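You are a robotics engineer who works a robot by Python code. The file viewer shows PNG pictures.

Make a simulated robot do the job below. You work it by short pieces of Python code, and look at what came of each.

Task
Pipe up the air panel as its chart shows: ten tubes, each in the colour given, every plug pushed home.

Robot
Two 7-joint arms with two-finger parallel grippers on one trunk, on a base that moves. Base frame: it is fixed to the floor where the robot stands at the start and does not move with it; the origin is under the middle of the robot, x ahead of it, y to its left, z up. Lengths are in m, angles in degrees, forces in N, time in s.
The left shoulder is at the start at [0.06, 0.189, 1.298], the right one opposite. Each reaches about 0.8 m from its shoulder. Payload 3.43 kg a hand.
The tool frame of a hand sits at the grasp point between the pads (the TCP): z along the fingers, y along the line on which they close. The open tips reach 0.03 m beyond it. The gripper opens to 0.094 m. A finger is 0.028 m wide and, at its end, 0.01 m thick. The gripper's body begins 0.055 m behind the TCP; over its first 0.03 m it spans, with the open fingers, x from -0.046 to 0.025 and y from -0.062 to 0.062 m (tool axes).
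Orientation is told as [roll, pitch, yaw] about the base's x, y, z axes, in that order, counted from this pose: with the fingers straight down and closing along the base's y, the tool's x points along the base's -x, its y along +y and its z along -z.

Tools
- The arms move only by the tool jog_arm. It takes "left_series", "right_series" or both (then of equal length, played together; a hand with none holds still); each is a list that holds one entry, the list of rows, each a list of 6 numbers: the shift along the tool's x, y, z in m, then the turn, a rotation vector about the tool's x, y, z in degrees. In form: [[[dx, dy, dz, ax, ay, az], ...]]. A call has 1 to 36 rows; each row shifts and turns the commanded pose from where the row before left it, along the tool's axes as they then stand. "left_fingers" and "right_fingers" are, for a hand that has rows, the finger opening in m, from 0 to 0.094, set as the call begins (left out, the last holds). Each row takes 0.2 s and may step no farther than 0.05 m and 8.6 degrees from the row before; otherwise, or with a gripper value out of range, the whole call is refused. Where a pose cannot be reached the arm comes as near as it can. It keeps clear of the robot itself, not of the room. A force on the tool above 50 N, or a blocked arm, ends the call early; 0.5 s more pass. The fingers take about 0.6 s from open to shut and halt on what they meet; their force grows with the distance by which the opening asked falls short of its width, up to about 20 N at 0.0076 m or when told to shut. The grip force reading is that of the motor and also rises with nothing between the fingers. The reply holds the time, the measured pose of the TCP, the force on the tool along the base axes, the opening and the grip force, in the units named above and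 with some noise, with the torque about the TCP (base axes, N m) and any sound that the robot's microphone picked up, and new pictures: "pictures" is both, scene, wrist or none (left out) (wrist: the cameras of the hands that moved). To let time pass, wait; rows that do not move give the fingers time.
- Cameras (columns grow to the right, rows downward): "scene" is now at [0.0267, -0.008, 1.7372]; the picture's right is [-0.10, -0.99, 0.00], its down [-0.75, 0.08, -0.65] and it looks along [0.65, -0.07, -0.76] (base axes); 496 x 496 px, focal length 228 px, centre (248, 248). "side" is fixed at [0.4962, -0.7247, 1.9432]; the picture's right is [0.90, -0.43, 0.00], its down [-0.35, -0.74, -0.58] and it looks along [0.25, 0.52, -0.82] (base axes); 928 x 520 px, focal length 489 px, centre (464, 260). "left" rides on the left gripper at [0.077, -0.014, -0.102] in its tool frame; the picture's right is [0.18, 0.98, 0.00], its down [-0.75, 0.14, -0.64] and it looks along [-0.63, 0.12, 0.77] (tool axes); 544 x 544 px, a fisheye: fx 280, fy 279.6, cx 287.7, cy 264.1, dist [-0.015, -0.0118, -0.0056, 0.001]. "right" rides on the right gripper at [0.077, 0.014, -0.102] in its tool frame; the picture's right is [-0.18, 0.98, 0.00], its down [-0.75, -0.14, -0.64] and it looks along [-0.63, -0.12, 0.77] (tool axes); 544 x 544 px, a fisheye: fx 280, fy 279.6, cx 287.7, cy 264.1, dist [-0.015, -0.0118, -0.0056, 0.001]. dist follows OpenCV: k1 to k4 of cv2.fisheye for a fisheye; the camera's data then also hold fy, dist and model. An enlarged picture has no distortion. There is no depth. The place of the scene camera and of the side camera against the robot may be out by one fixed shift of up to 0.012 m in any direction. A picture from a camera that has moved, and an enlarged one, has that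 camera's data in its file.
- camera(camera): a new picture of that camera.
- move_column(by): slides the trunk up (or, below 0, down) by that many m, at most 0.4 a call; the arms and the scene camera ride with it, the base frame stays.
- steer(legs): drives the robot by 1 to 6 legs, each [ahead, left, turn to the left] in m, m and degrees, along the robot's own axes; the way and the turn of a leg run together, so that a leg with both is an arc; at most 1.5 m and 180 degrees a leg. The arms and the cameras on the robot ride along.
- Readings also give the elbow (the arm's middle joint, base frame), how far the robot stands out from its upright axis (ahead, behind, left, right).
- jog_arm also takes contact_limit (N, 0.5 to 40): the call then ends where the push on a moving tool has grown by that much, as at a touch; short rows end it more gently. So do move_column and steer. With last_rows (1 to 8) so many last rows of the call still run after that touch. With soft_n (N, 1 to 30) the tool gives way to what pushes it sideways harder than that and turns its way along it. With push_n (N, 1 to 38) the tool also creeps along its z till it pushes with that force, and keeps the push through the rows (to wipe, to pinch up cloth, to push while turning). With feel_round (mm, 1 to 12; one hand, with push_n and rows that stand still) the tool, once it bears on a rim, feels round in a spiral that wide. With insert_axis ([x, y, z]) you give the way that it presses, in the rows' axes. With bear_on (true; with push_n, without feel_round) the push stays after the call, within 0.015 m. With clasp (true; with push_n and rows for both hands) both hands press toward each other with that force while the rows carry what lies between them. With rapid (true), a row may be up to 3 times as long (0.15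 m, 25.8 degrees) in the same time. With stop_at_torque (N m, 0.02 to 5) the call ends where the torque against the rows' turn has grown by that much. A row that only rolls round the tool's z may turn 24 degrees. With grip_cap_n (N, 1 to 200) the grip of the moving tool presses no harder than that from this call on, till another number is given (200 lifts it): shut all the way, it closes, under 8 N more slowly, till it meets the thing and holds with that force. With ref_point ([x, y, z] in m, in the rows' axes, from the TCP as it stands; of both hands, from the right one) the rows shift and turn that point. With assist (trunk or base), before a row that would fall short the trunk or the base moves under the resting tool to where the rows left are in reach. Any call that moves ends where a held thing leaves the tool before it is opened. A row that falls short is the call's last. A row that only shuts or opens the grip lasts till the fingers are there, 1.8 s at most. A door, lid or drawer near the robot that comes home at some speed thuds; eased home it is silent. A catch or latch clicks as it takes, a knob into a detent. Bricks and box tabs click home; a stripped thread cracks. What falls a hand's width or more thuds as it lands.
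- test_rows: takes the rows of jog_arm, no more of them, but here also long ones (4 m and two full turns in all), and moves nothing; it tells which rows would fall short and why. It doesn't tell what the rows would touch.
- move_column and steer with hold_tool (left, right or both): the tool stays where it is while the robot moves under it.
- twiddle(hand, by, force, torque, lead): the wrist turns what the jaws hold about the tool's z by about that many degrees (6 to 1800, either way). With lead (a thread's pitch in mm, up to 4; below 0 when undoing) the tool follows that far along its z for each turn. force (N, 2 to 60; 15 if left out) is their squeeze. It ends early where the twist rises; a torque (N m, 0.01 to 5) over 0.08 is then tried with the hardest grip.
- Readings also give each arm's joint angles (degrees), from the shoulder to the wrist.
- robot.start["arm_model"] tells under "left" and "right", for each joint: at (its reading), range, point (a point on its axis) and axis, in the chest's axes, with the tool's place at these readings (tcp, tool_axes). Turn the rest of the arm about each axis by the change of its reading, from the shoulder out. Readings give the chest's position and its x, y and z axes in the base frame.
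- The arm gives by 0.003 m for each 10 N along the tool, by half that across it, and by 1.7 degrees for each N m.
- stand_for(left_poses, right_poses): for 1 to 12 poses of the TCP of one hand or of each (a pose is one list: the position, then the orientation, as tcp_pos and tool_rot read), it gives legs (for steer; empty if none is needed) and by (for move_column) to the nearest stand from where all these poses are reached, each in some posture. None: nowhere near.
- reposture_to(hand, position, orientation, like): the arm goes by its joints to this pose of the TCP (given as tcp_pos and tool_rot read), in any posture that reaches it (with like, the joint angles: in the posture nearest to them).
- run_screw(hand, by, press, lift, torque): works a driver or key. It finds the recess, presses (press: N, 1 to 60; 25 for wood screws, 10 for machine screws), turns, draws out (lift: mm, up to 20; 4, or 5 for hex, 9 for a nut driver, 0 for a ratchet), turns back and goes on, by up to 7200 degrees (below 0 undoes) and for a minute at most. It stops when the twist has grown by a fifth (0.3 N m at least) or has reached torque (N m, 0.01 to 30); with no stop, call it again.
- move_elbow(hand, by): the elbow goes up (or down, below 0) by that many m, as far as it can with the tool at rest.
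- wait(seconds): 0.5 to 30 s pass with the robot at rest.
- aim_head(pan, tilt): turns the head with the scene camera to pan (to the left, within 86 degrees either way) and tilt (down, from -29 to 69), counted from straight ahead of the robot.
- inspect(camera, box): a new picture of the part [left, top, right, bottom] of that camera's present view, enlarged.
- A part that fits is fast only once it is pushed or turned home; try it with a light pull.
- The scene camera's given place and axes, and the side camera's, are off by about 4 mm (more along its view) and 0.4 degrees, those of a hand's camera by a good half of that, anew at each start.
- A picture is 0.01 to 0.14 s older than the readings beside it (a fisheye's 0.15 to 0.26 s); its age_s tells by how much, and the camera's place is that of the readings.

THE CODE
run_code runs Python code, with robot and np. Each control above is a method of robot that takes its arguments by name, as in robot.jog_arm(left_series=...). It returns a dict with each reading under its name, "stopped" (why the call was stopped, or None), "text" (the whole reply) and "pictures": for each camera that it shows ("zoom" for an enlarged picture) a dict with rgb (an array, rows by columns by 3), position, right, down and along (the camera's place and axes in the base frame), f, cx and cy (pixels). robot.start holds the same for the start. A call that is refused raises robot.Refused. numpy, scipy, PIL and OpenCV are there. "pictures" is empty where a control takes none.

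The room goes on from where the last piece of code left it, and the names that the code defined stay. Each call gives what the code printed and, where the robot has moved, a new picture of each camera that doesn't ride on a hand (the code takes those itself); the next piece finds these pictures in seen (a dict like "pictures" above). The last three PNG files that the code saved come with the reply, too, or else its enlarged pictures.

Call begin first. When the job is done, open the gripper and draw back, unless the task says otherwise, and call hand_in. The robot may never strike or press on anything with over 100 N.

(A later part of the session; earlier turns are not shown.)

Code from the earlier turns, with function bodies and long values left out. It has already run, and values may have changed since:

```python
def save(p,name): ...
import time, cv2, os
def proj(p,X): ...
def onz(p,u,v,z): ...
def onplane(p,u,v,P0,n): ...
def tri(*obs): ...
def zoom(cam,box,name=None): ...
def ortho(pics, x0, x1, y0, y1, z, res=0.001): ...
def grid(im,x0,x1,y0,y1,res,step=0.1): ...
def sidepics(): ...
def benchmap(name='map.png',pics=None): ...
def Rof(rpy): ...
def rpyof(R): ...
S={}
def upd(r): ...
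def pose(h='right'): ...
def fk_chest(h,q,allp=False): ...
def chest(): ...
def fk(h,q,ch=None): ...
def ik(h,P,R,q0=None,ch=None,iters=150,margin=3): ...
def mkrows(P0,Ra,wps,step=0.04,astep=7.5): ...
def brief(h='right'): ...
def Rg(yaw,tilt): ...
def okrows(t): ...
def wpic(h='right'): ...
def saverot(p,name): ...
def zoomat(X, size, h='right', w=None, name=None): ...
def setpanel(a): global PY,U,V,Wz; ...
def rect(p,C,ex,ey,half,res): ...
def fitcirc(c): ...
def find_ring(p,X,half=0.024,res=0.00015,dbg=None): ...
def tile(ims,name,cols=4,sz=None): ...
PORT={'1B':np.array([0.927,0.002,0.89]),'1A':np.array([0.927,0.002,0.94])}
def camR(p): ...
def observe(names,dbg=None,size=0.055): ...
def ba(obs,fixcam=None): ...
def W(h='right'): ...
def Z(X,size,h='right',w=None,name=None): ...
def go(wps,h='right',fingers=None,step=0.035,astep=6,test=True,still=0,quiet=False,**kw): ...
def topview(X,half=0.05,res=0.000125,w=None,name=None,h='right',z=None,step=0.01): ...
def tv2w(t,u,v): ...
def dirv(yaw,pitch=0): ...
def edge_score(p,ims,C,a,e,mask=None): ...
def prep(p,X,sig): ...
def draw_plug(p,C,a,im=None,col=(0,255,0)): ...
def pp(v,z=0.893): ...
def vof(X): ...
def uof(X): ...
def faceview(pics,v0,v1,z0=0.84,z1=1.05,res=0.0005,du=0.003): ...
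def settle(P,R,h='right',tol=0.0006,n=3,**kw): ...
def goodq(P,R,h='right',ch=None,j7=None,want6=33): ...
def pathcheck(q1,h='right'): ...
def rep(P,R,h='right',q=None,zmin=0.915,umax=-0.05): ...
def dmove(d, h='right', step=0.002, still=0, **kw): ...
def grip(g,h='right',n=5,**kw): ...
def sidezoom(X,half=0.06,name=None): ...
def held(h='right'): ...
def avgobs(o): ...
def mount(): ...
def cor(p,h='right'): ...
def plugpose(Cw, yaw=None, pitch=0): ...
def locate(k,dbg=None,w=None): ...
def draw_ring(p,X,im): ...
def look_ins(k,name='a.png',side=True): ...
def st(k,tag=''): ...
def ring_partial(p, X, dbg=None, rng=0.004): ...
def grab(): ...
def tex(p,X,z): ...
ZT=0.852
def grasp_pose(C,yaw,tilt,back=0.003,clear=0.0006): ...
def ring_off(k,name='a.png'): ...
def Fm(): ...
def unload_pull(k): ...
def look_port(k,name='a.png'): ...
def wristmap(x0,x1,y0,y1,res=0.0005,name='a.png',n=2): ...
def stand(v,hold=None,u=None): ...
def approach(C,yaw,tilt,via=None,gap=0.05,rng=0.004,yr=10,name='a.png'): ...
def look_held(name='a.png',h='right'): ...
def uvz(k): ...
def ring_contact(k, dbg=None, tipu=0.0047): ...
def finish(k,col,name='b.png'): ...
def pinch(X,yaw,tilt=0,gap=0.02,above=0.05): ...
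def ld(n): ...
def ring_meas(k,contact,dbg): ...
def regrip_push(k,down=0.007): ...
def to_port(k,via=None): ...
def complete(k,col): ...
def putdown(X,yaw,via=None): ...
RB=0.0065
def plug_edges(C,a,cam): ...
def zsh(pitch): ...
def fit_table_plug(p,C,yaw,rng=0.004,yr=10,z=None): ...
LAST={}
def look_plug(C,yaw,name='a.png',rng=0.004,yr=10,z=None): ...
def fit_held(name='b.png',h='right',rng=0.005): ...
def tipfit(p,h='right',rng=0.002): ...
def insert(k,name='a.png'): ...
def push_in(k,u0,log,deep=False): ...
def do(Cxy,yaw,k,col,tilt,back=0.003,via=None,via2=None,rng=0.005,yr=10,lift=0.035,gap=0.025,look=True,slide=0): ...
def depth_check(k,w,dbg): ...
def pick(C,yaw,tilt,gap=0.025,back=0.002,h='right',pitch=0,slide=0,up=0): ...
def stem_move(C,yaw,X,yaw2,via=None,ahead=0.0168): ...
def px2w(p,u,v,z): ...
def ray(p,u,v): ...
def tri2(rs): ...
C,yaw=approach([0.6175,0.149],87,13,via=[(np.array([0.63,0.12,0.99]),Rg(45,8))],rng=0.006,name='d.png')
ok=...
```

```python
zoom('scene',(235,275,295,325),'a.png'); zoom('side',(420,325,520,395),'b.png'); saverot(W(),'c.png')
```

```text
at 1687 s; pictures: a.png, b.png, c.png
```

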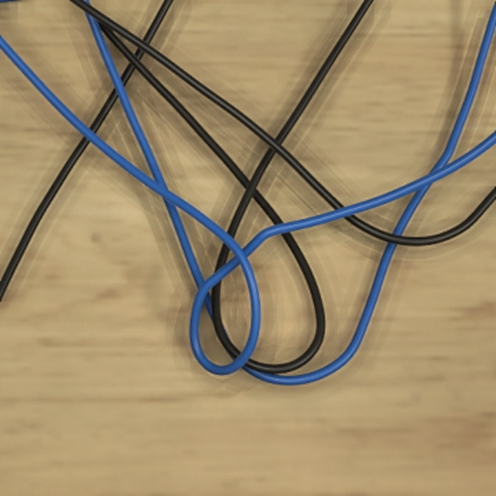

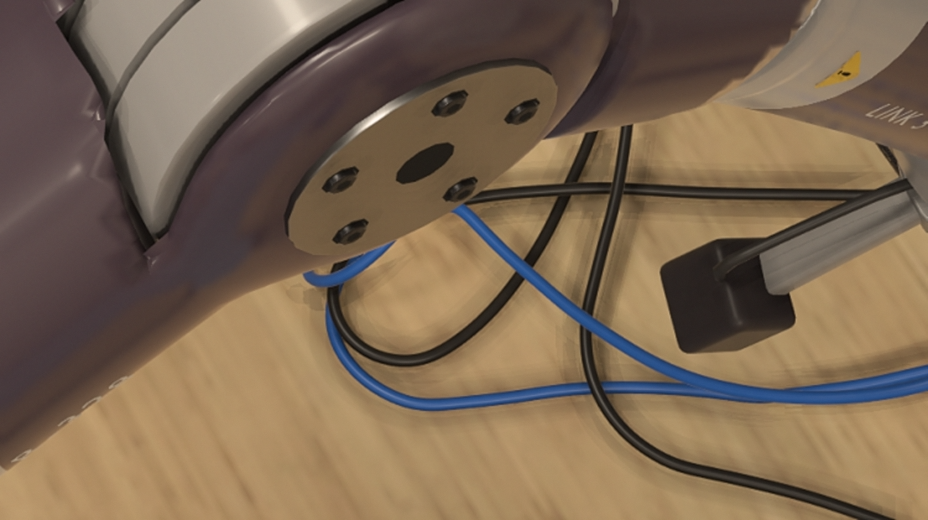

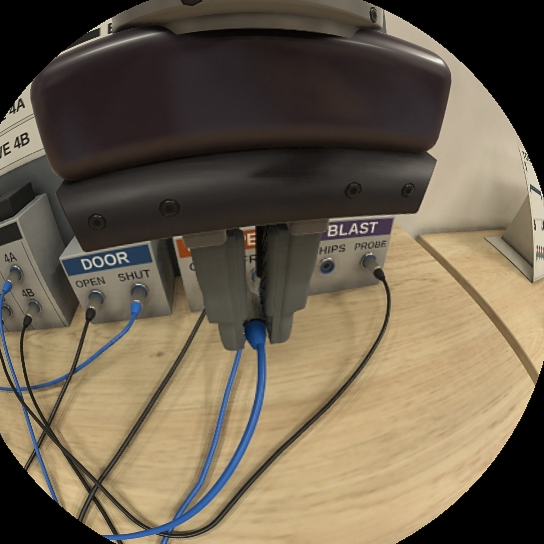

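```python
go([plugpose([0.89,-0.50,0.925],5)],step=0.008,contact_limit=3,still=3)
fit_held('c.png')
to_port('CHIPS'); print(complete('CHIPS','blue'))
```

```text
right t=1691.9 pos[0.8672, -0.5032, 0.9484] rot[-0.1, -12.7, 5.0] F[-0.5, -1.2, 0.1] gap 0.0119 grip 19.6 q[11.7, 41.2, 17.0, 84.8, 6.1, 24.6, -17.3] stop=None
held: shift -0.0 mm pitch 0.0 score 0.59 tilt 12.5; shoulder ahead of finger corner 3.0, of box -9.0
right t=1694.0 pos[0.9232, -0.5123, 0.9159] rot[0.5, -12.5, 4.9] F[0.5, 0.5, -0.2] gap 0.0119 grip 19.9 q[12.4, 56.3, 11.6, 67.7, 5.9, 32.4, -17.3] stop=None
   standoff needed v,z 1.5 -1.8 (ring score 32, ring-map 3.4 -1.4, tip dz [-0.1  0.1])
   standoff needed v,z -0.8 0.3 (ring score 32, ring-map 2.0 -1.2, tip dz [-0.1  0.1])
touch uvz [-11.8   3.   -0.8]
-11.4:[-4, 1, 1] -10.5:[-6, 0, 3] -10.2:[-4, 0, 2] -5.8:[-4, 0, 3] -6.0:[-7, 0, 2] -5.6:[-8, 0, 4] -5.5:[-11, 0, 4] -4.4:[-13, 0, 5] 0.0:[-10, 0, 3] snap snap
m seat uvz [-0.8  1.7  0.8] F [-10.9   1.6   2.5] M [0.04, 0.24, 0.02] gap 0.0119 [] 
m pull uvz [-0.2  1.8  0.6] F [4.5 0.8 1.2] M [0.07, -0.09, 0.01] gap 0.0119 [] 
DONE {'DOPEN': 'black', '1B': 'black', '2B': 'black', 'VOPEN': 'black', 'FOUT': 'red', 'MAIN': 'red', 'P': 'red', 'FIN': 'red', 'SHUT': 'blue', '2A': 'blue', 'CLAMP': 'blue', '4B': 'black', 'GRIP': 'black', '4A': 'blue', 'FREE': 'blue', 'PROBE': 'black', '1A': 'blue', '3B': 'black', '3A': 'blue', 'CHIPS': 'blue'}
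True
at 1718 s; pictures: scene, side, c.png, a.png, b.png
```

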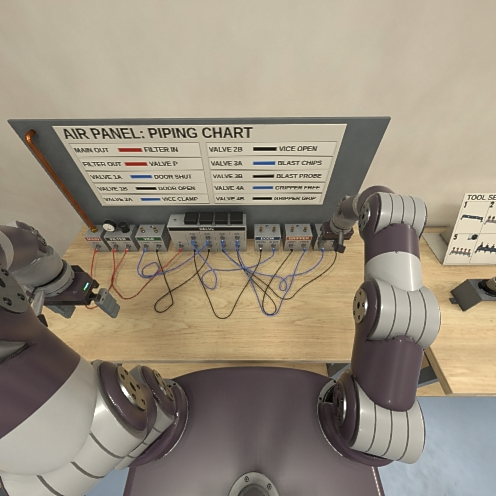

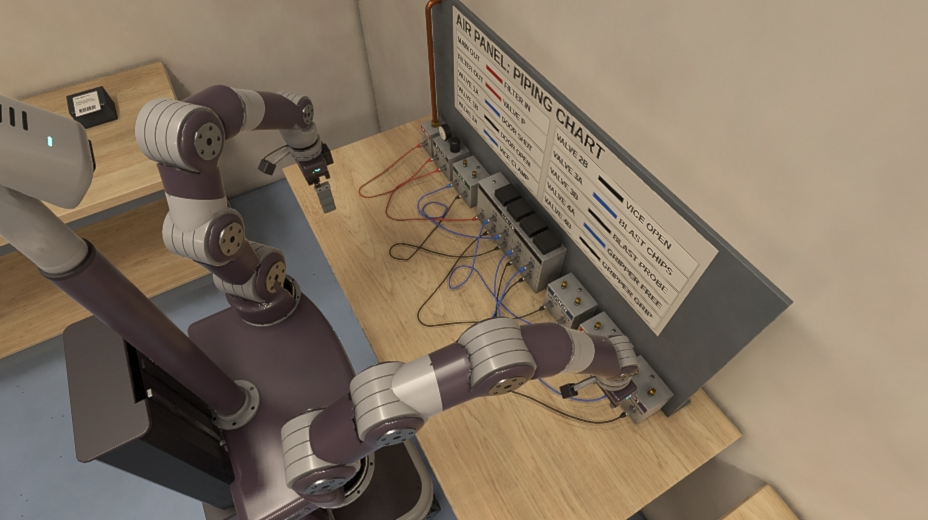

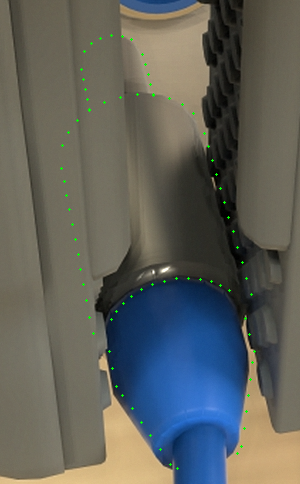

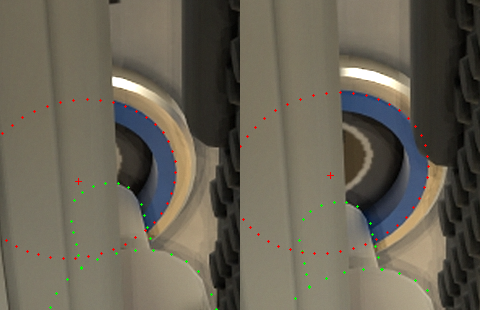

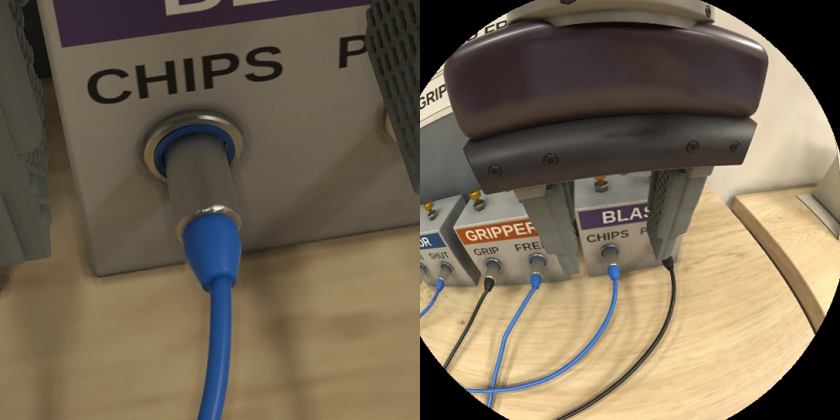

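```python
RES={}; dbg=[]
for ks in (('PROBE','CHIPS'),('FREE','GRIP'),('SHUT','DOPEN')):
    v=np.mean([vof(PORT[k]) for k in ks])
    go((pp(v,1.0)-U*0.075,Rg(5,12)),fingers=0.094,still=3,quiet=True)
    w=W()
    for k in ks: RES[k]=depth_check(k,w,dbg)
print(RES); tile(dbg,'a.png',3)
```

```text
PROBE shoulder depth 1.4 mm fit 0.58 ring 68
CHIPS shoulder depth 0.8 mm fit 0.97 ring 69
FREE shoulder depth 2.3 mm fit 0.93 ring 62
GRIP shoulder depth 2.1 mm fit 0.57 ring 71
SHUT shoulder depth 1.4 mm fit 0.82 ring 65
DOPEN shoulder depth 1.2 mm fit 0.46 ring 70
{'PROBE': np.float64(0.0014000000000000193), 'CHIPS': np.float64(0.0008000000000000177), 'FREE': np.float64(0.0023000000000000225), 'GRIP': np.float64(0.0021000000000000203), 'SHUT': np.float64(0.0014000000000000193), 'DOPEN': np.float64(0.0012000000000000188)}
at 1722 s; pictures: scene, side, a.png
```

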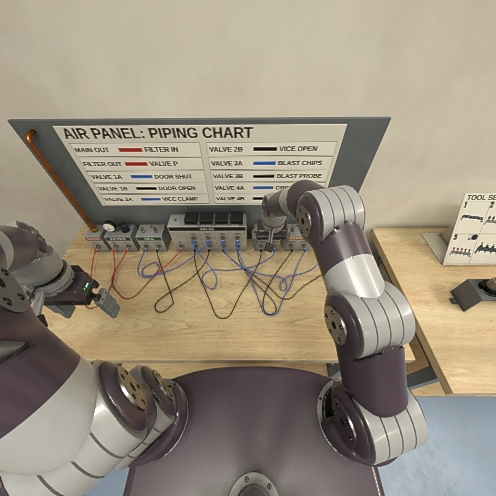

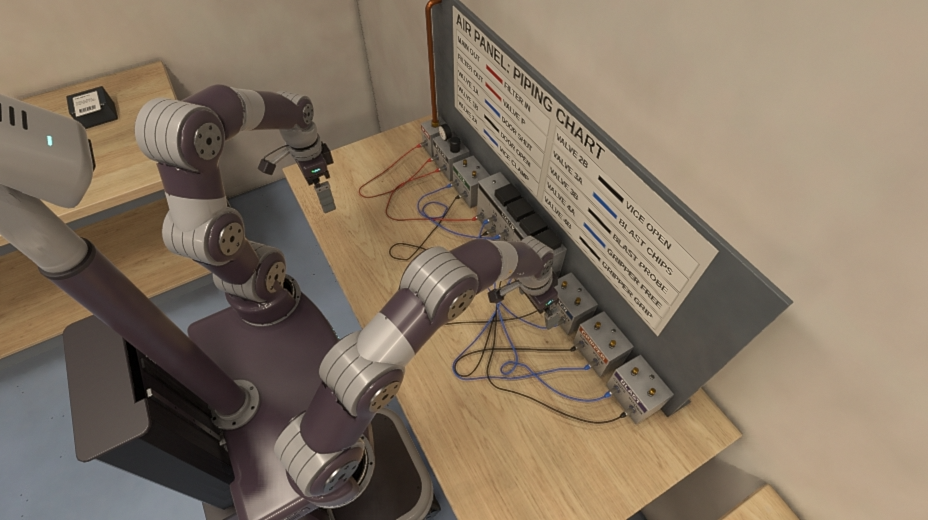

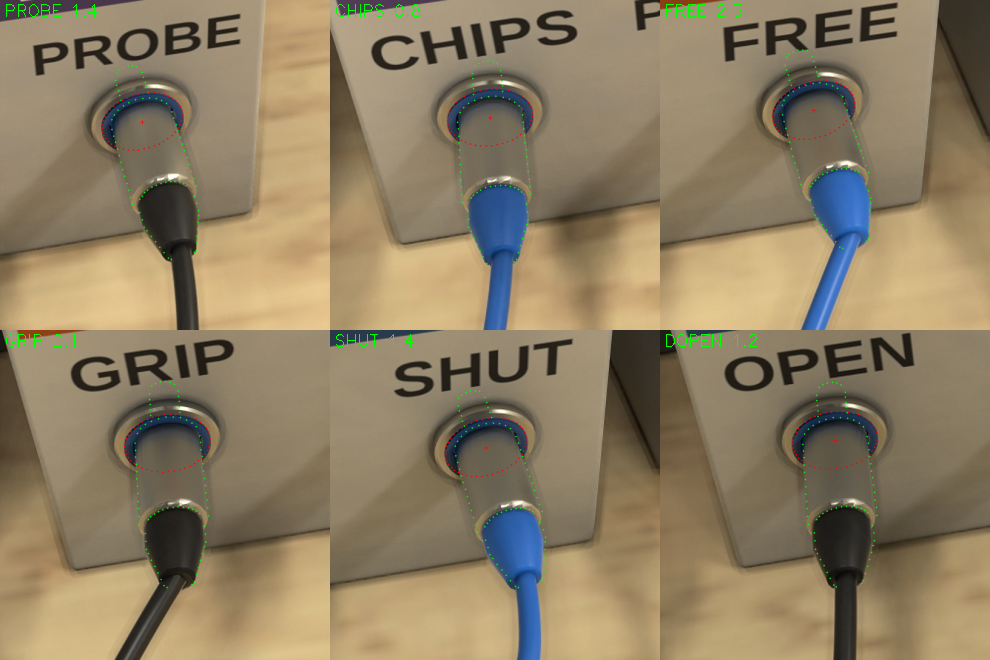

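```python
go((pp(-0.2,1.05)-U*0.11,Rg(5,14)),quiet=True)
stand(0.08,hold='right')
dbg=[]
for ks in (('4A','4B','3A','3B'),('2A','2B','1A','1B'),('P',)):
    v=np.mean([vof(PORT[k]) for k in ks])
    go((pp(v,1.02)-U*0.075,Rg(5,14)),fingers=0.094,still=3,quiet=True)
    w=W()
    for k in ks: RES[k]=depth_check(k,w,dbg)
tile(dbg,'a.png',3)
```

```text
stand [0.2746, 0.0365, 4.5] u,v -0.641 0.080 None
4A shoulder depth 1.7 mm fit 0.94 ring 67
4B shoulder depth 2.5 mm fit 0.67 ring 68
3A shoulder depth 2.0 mm fit 0.95 ring 73
3B shoulder depth 2.9 mm fit 0.47 ring 45
2A shoulder depth 1.5 mm fit 0.89 ring 69
2B shoulder depth 2.6 mm fit 0.45 ring 36
1A shoulder depth 2.6 mm fit 0.91 ring 73
1B shoulder depth 2.5 mm fit 0.63 ring 47
P shoulder depth 2.6 mm fit 0.86 ring 61
at 1734 s; pictures: scene, side, a.png
```

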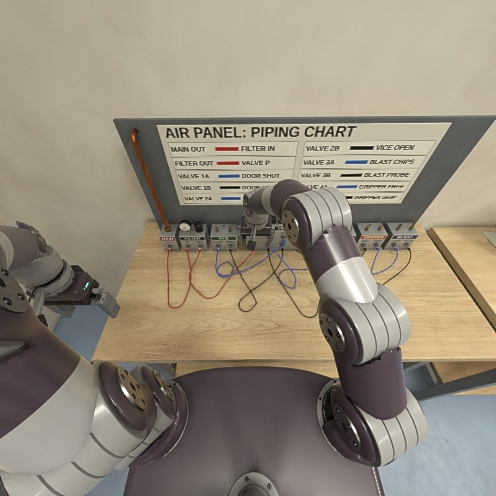

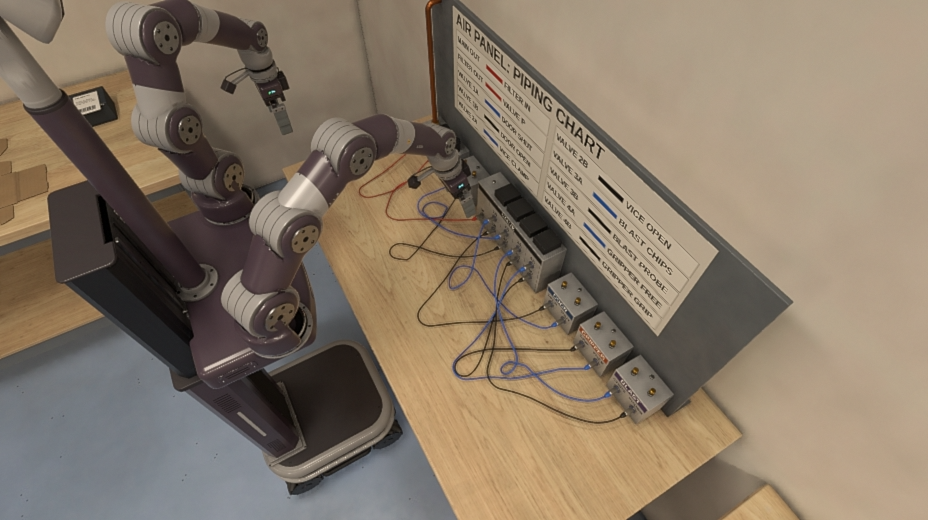

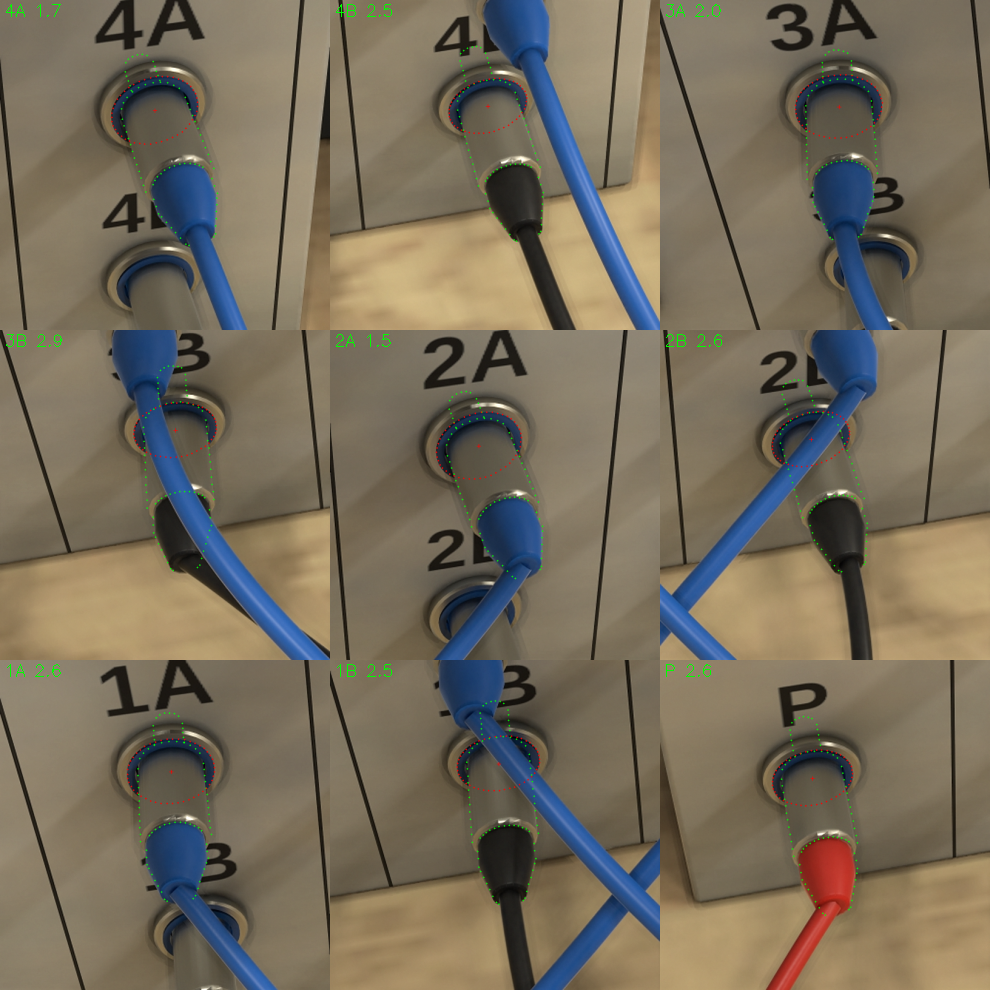

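```python
go((pp(0.12,1.05)-U*0.11,Rg(5,14)),quiet=True)
stand(0.36,hold='right')
dbg=[]
for ks in (('VOPEN','CLAMP'),('FOUT','FIN'),('MAIN',)):
    v=np.mean([vof(PORT[k]) for k in ks])
    go((pp(v,1.01)-U*0.08,Rg(5,14)),fingers=0.094,still=3,quiet=True)
    w=W()
    for k in ks: RES[k]=depth_check(k,w,dbg)
tile(dbg,'a.png',3)
```

```text
stand [0.2471, 0.3107, 4.6] u,v -0.640 0.362 None
VOPEN shoulder depth 1.9 mm fit 0.55 ring 64
CLAMP shoulder depth 2.4 mm fit 0.97 ring 62
FOUT shoulder depth 2.4 mm fit 0.81 ring 63
FIN shoulder depth 1.9 mm fit 0.93 ring 64
MAIN shoulder depth 2.1 mm fit 0.97 ring 63
at 1746 s; pictures: scene, side, a.png
```

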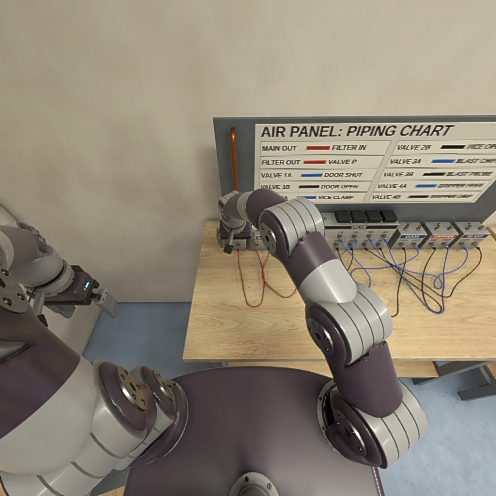

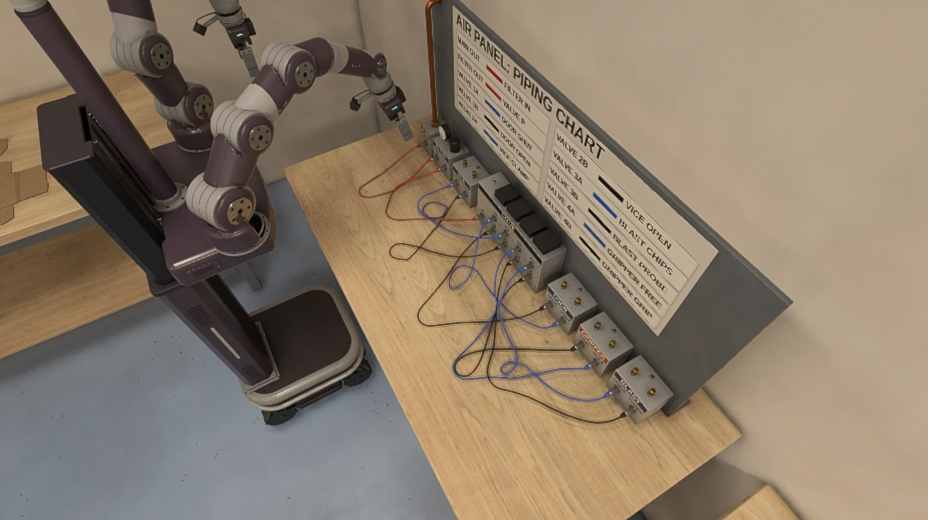

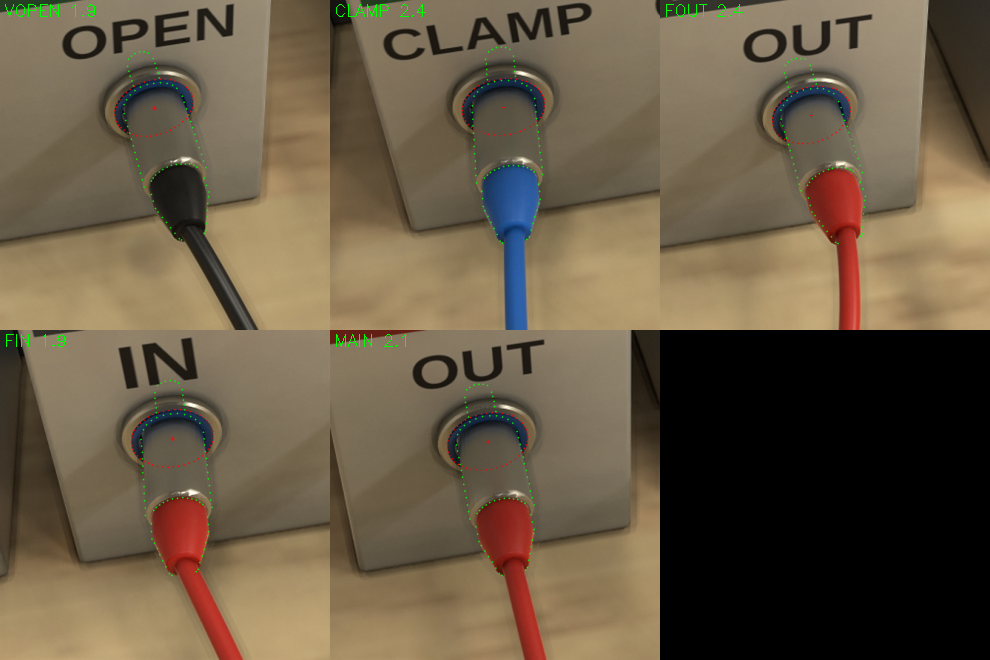

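```python
zoom('side',(345,125,545,305),'a.png'); zoom('side',(405,225,675,435),'b.png'); zoom('scene',(250,118,496,218),'c.png')
```

```text
at 1746 s; pictures: a.png, b.png, c.png
```

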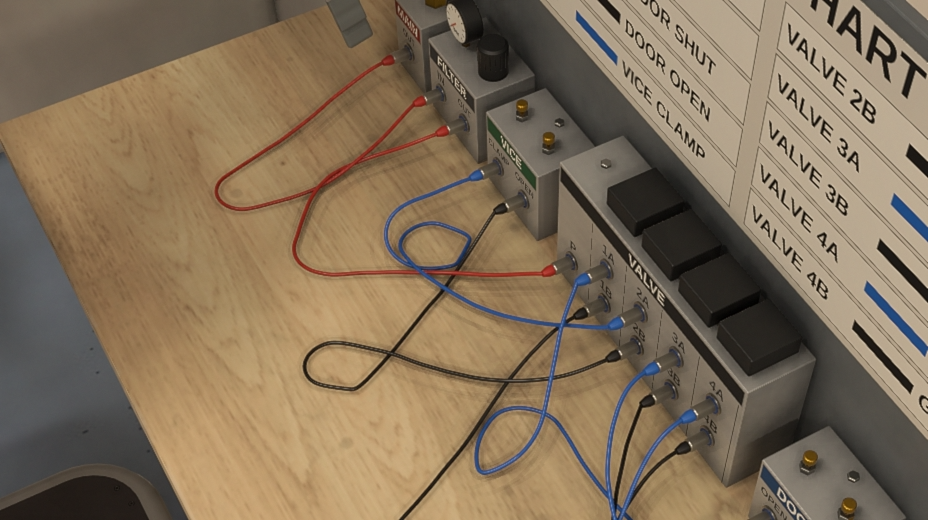

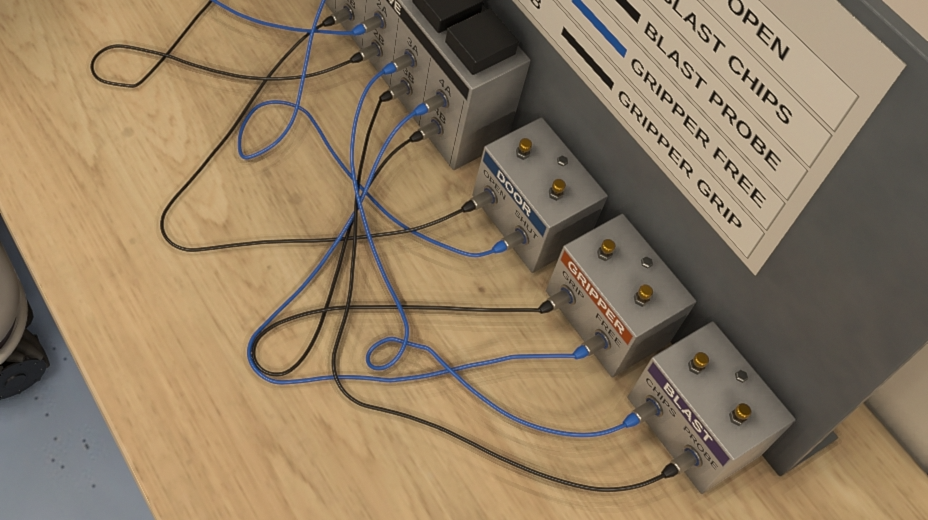

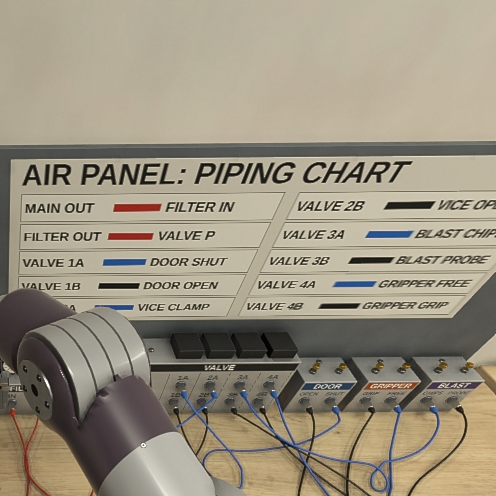

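```python
go((np.array([0.80,0.32,0.98]),Rg(5,3)),fingers=0.094,still=3)
pics=wristmap(0.68,0.90,0.22,0.44,res=0.00025,n=2)
saverot(Z([0.785,0.31,ZT+0.008],0.12),'b.png')
go((np.array([0.785,0.30,0.97]),Rg(80,20)),fingers=0.094,still=3)
saverot(Z([0.785,0.31,ZT+0.008],0.14),'c.png')
```

```text
right t=1746.8 pos[0.799, 0.3205, 0.9801] rot[0.1, -3.0, 4.7] F[-0.1, 0.6, -0.1] gap 0.0937 grip 0.0 q[-17.9, 45.7, 14.3, 69.4, -0.9, 47.6, 18.1] stop=None
right t=1750.1 pos[0.7877, 0.3024, 0.9706] rot[0.0, -19.9, 80.3] F[0.2, 0.1, 0.1] gap 0.0937 grip 0.1 q[-8.4, 37.0, 25.7, 74.6, 30.3, 38.8, -90.6] stop=None
at 1750 s; pictures: scene, side, a.png, b.png, c.png
```

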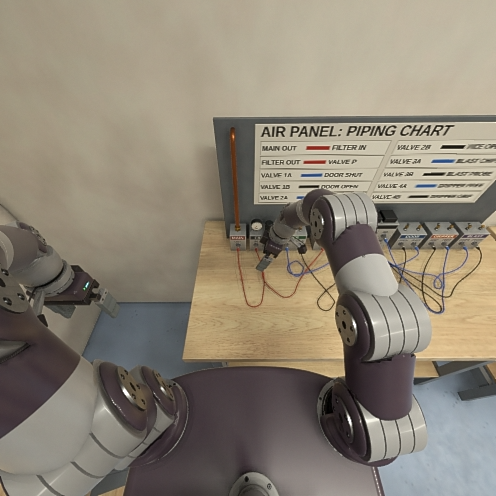

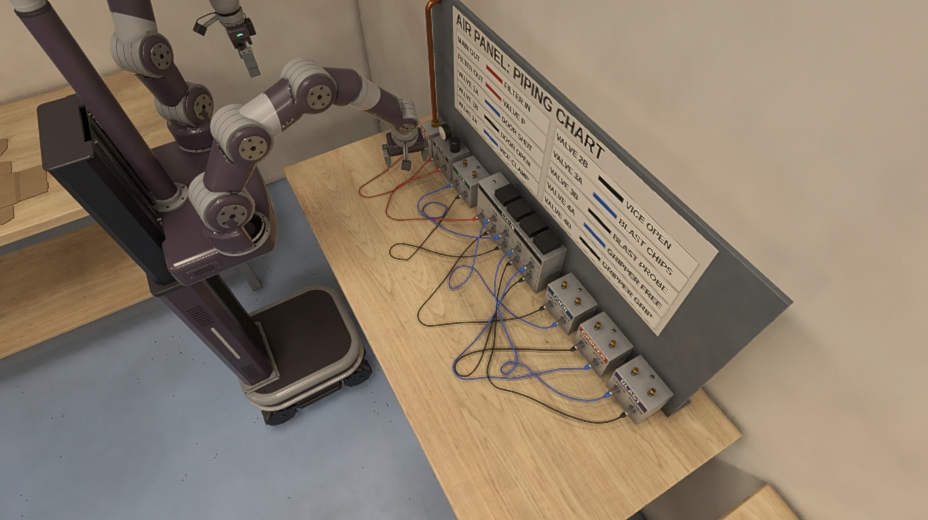

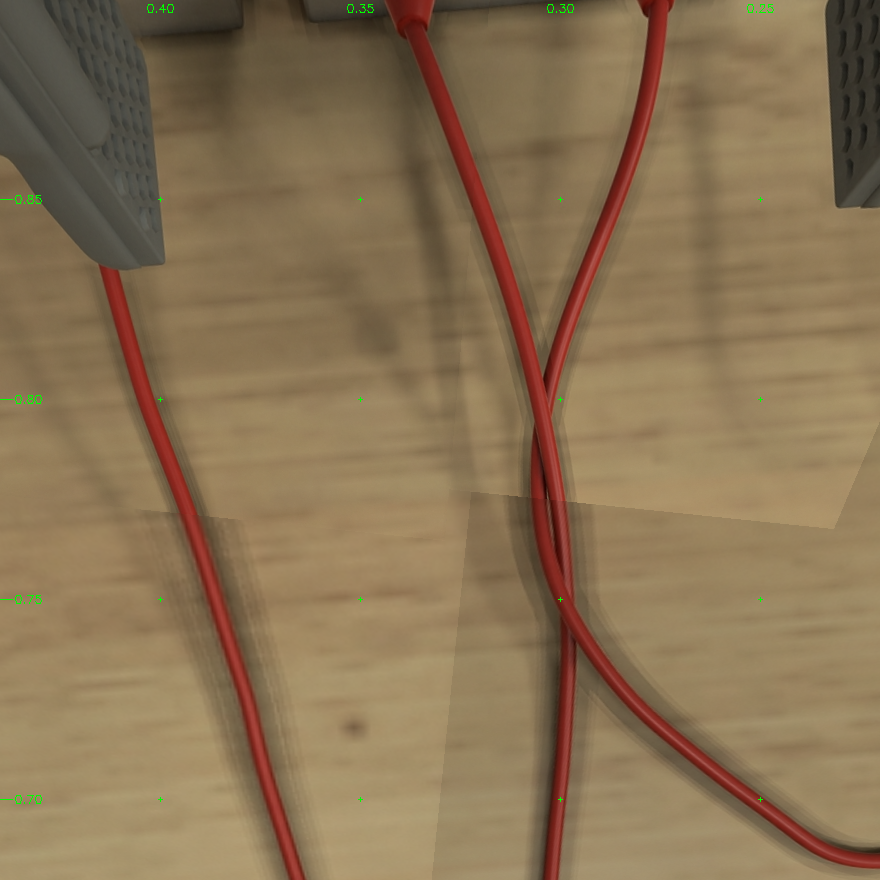

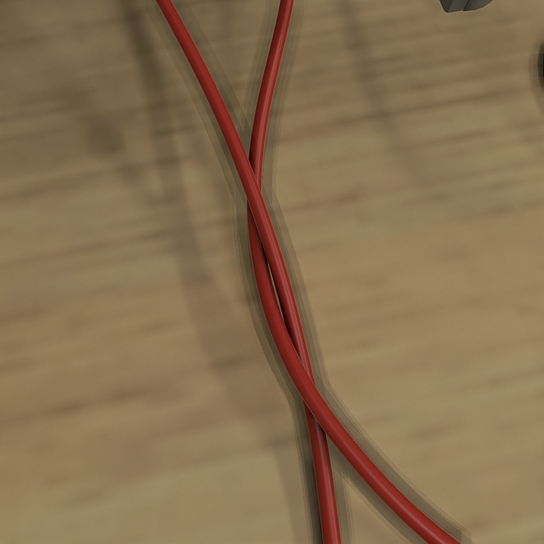

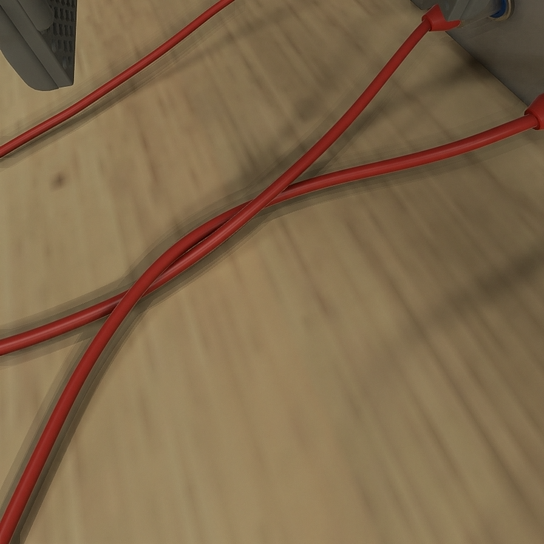

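```python
go([(np.array([0.77,0.22,1.04]),Rg(5,10)),(np.array([0.76,0.05,1.04]),Rg(5,10))],fingers=0.06)
r=upd(robot.steer(legs=[[0,-0.3,0]])); print(brief(),r['stopped'])
stand(-0.22,hold='right')
def topshot(k,w):
    X=PORT[k]-U*0.015; p=Z(X,0.07,w=w)
    im=rect(p,X,-V,-U,0.028,0.000125)
    im=np.ascontiguousarray(np.clip(im*1.3,0,255).astype(np.uint8)); cv2.putText(im,k,(4,20),0,0.7,(0,255,0),2)
    c=np.array(p['position'])-X; print(k,'cam rel u,v,z',np.round([c@U,c@V,c[2]],3)); return im
ims=[]
for ks in (('PROBE','CHIPS'),('FREE','GRIP'),('SHUT','DOPEN')):
    v=np.mean([vof(PORT[k]) for k in ks])
    go([(pp(v+0.04,1.03)-U*0.10,Rg(60,5))]*(not ims)+[(pp(v+0.06,1.03)-U*0.045,Rg(95,5))],fingers=0.04,still=3,quiet=True)
    w=W()
    for k in ks: ims.append(topshot(k,w))
tile(ims,'a.png',3)
```

```text
right t=1754.8 pos[0.7589, 0.047, 1.0404] rot[0.0, -10.1, 5.1] F[-0.4, 0.1, -0.1] gap 0.0597 grip 0.1 q[16.5, 21.5, 21.4, 92.4, 5.1, 35.1, -21.0] stop=None
right t=1757.0 pos[0.7816, -0.2482, 1.0409] rot[-0.1, -10.1, 5.2] F[0.2, 0.9, -0.2] gap 0.0597 grip 0.1 q[16.5, 21.5, 21.4, 92.4, 5.2, 35.2, -21.1] stop=None None
stand [0.3026, -0.2657, 4.8] u,v -0.640 -0.218 None
TEST: right hand would fall short: row 34 (row 34: joint 6 at its end (1 is at the shoulder); short by 0.005 m and 2.0 degrees; the last pose is in reach with the trunk moved by 0.05 m; with assist the robot looks for a place from which the rows are in reach)
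Traceback (most recent call last):
  File "code175", line 12, in <module>
    go([(pp(v+0.04,1.03)-U*0.10,Rg(60,5))]*(not ims)+[(pp(v+0.06,1.03)-U*0.045,Rg(95,5))],fingers=0.04,still=3,quiet=True)
    ~~^^^^^^^^^^^^^^^^^^^^^^^^^^^^^^^^^^^^^^^^^^^^^^^^^^^^^^^^^^^^^^^^^^^^^^^^^^^^^^^^^^^^^^^^^^^^^^^^^^^^^^^^^^^^^^^^^^^^
  File "code20", line 11, in go
    print('TEST:',t['text'][:500]); raise RuntimeError('unreachable')
                                    ^^^^^^^^^^^^^^^^^^^^^^^^^^^^^^^^^
RuntimeError: unreachable
at 1763 s; pictures: scene, side
```

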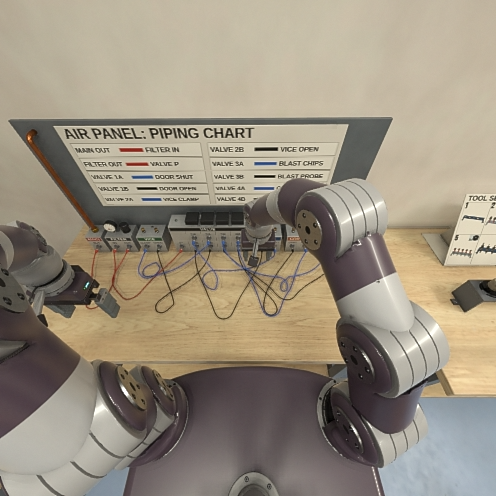

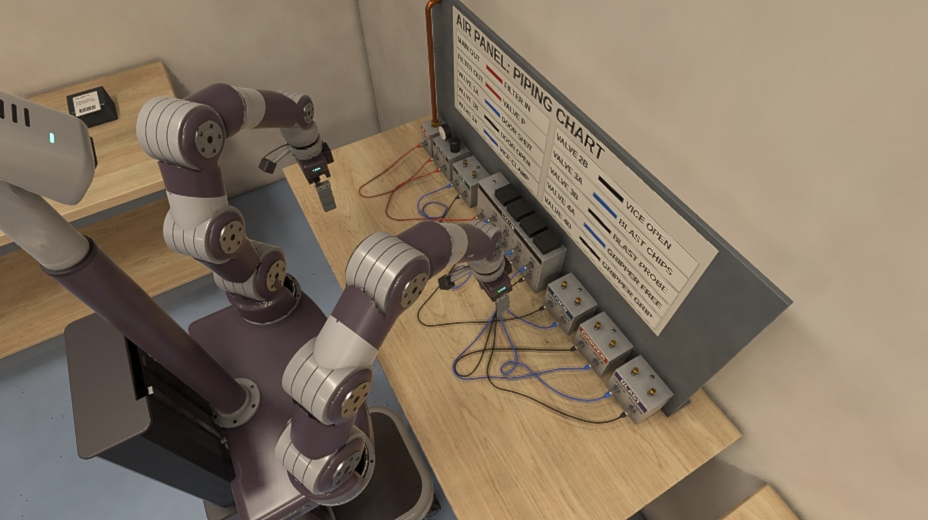

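```python
from scipy.spatial.transform import Rotation as _Ro
RL=_Ro.from_rotvec(V*np.radians(-18)).as_matrix()@Rg(95,5)
print('z axis',RL[:,2])
ims=[]
for ks in (('PROBE','CHIPS'),('FREE','GRIP'),('SHUT','DOPEN')):
    v=np.mean([vof(PORT[k]) for k in ks])
    go([(pp(v+0.08,1.04)-U*0.11,Rg(50,12))]*(not ims)+[(pp(v+0.03,1.035)-U*0.02,RL)],fingers=0.04,still=3,quiet=True,contact_limit=5)
    if S['stopped']: print(S['stopped']); break
    w=W()
    for k in ks: ims.append(topshot(k,w))
tile(ims,'a.png',3)
```

```text
z axis [ 0.2991  0.1137 -0.9474]
PROBE cam rel u,v,z [-0.044 -0.029  0.229]
CHIPS cam rel u,v,z [-0.044 -0.081  0.229]
FREE cam rel u,v,z [-0.043 -0.03   0.227]
GRIP cam rel u,v,z [-0.045 -0.08   0.227]
SHUT cam rel u,v,z [-0.047 -0.028  0.229]
DOPEN cam rel u,v,z [-0.047 -0.08   0.229]
at 1790 s; pictures: scene, side, a.png
```

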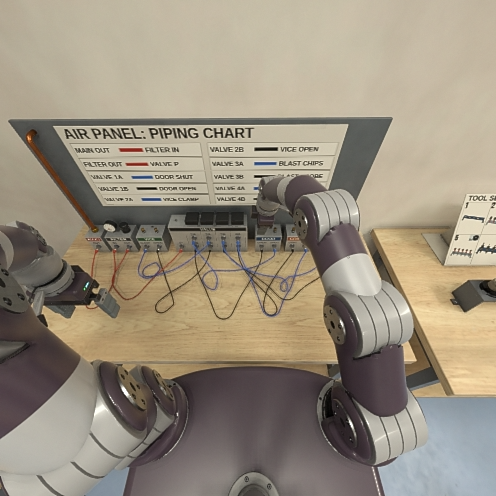

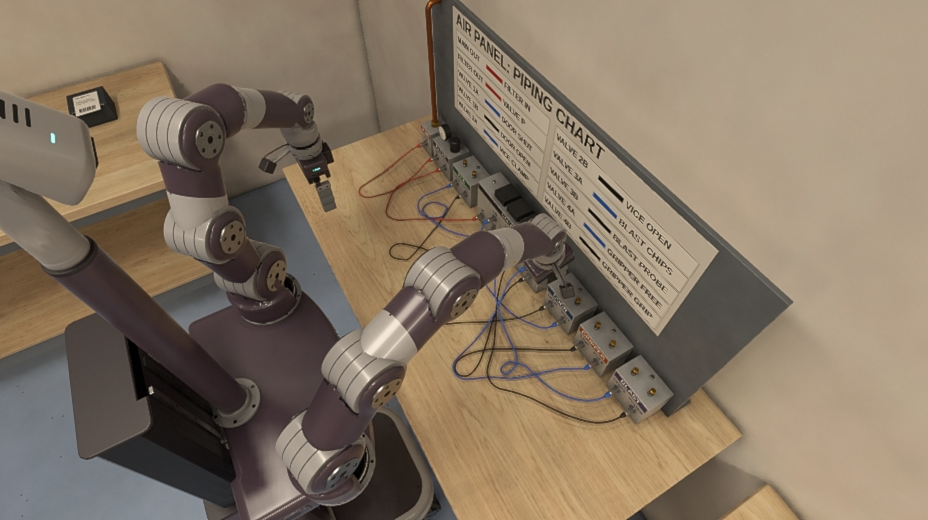

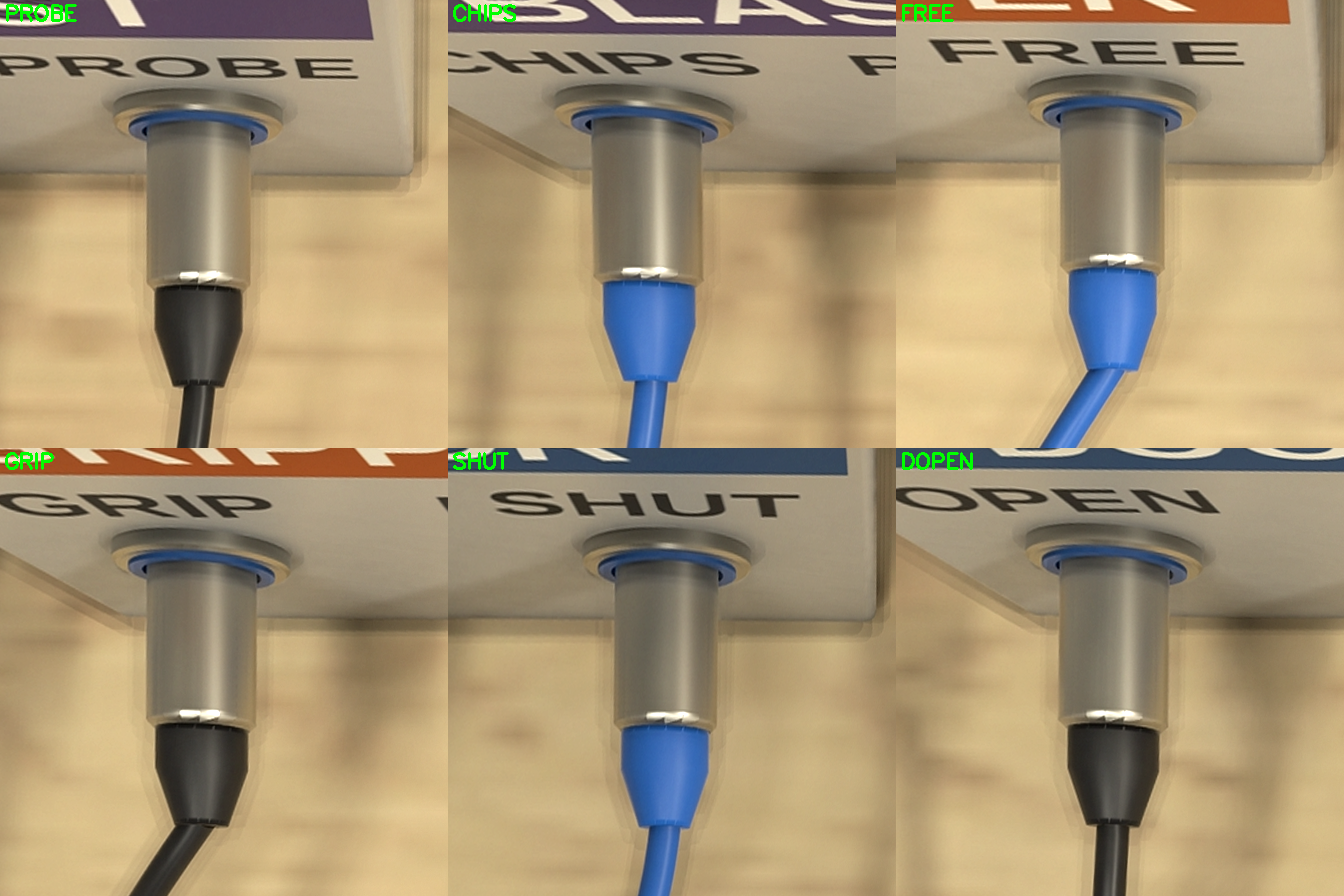

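```python
go([(pp(-0.26,1.06)-U*0.12,Rg(50,12)),(np.array([0.70,-0.40,1.08]),Rg(5,12))],fingers=0.094,still=1)
r=upd(robot.steer(legs=[[-0.15,0.12,0]])); print(brief(),r['stopped']); print(brief('left'))
r=upd(robot.wait(seconds=3)); print(r.get('heard'))
zoom('side',(345,115,685,435),'a.png')
```

```text
right t=1793.4 pos[0.6974, -0.3998, 1.0772] rot[0.1, -12.3, 5.0] F[0.3, 0.2, 0.4] gap 0.0936 grip 0.1 q[-4.3, -6.2, 28.9, 116.6, -1.6, 28.5, 5.3] stop=None
right t=1795.4 pos[0.5379, -0.2957, 1.0791] rot[-0.3, -12.3, 5.0] F[0.2, -0.2, 0.1] gap 0.0936 grip 0.0 q[-4.5, -6.3, 28.9, 116.8, -2.3, 28.4, 6.0] stop=None None
left t=1795.4 pos[0.3659, 0.2252, 1.138] rot[-0.1, 0.0, 4.6] F[-0.2, -0.5, 0.0] gap 0.0941 grip 0.1 q[42.5, -11.7, 19.4, 119.1, 0.0, 53.2, -42.5] stop=None
None
at 1798 s; pictures: scene, side, a.png
```

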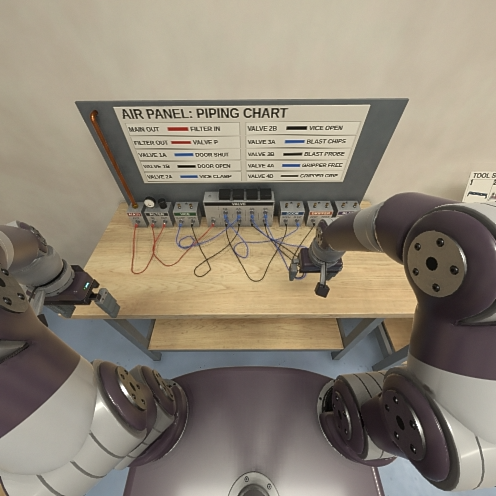

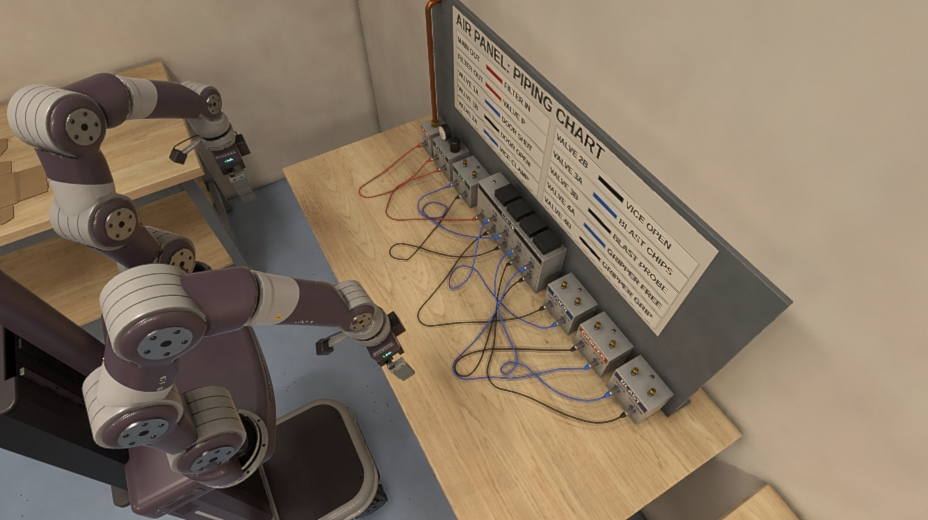

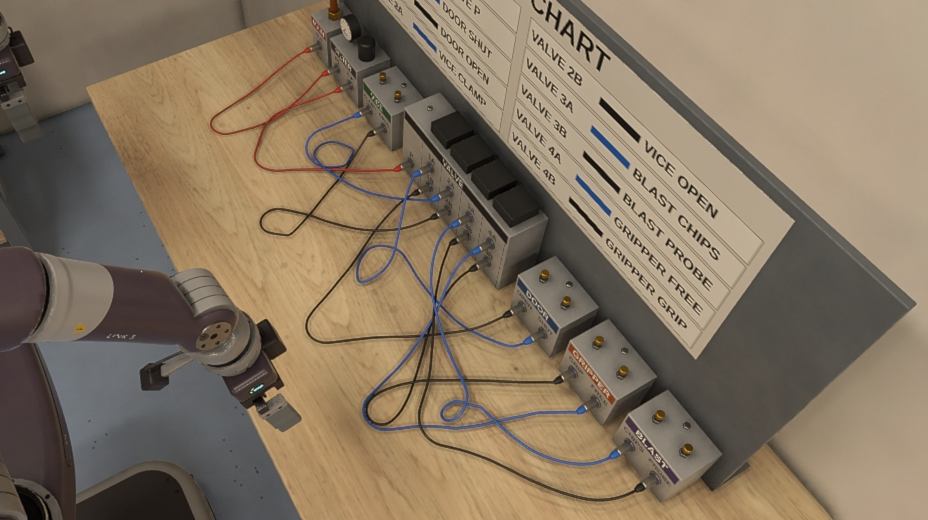

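Request:
hand_in()

```text
Handed in.
```

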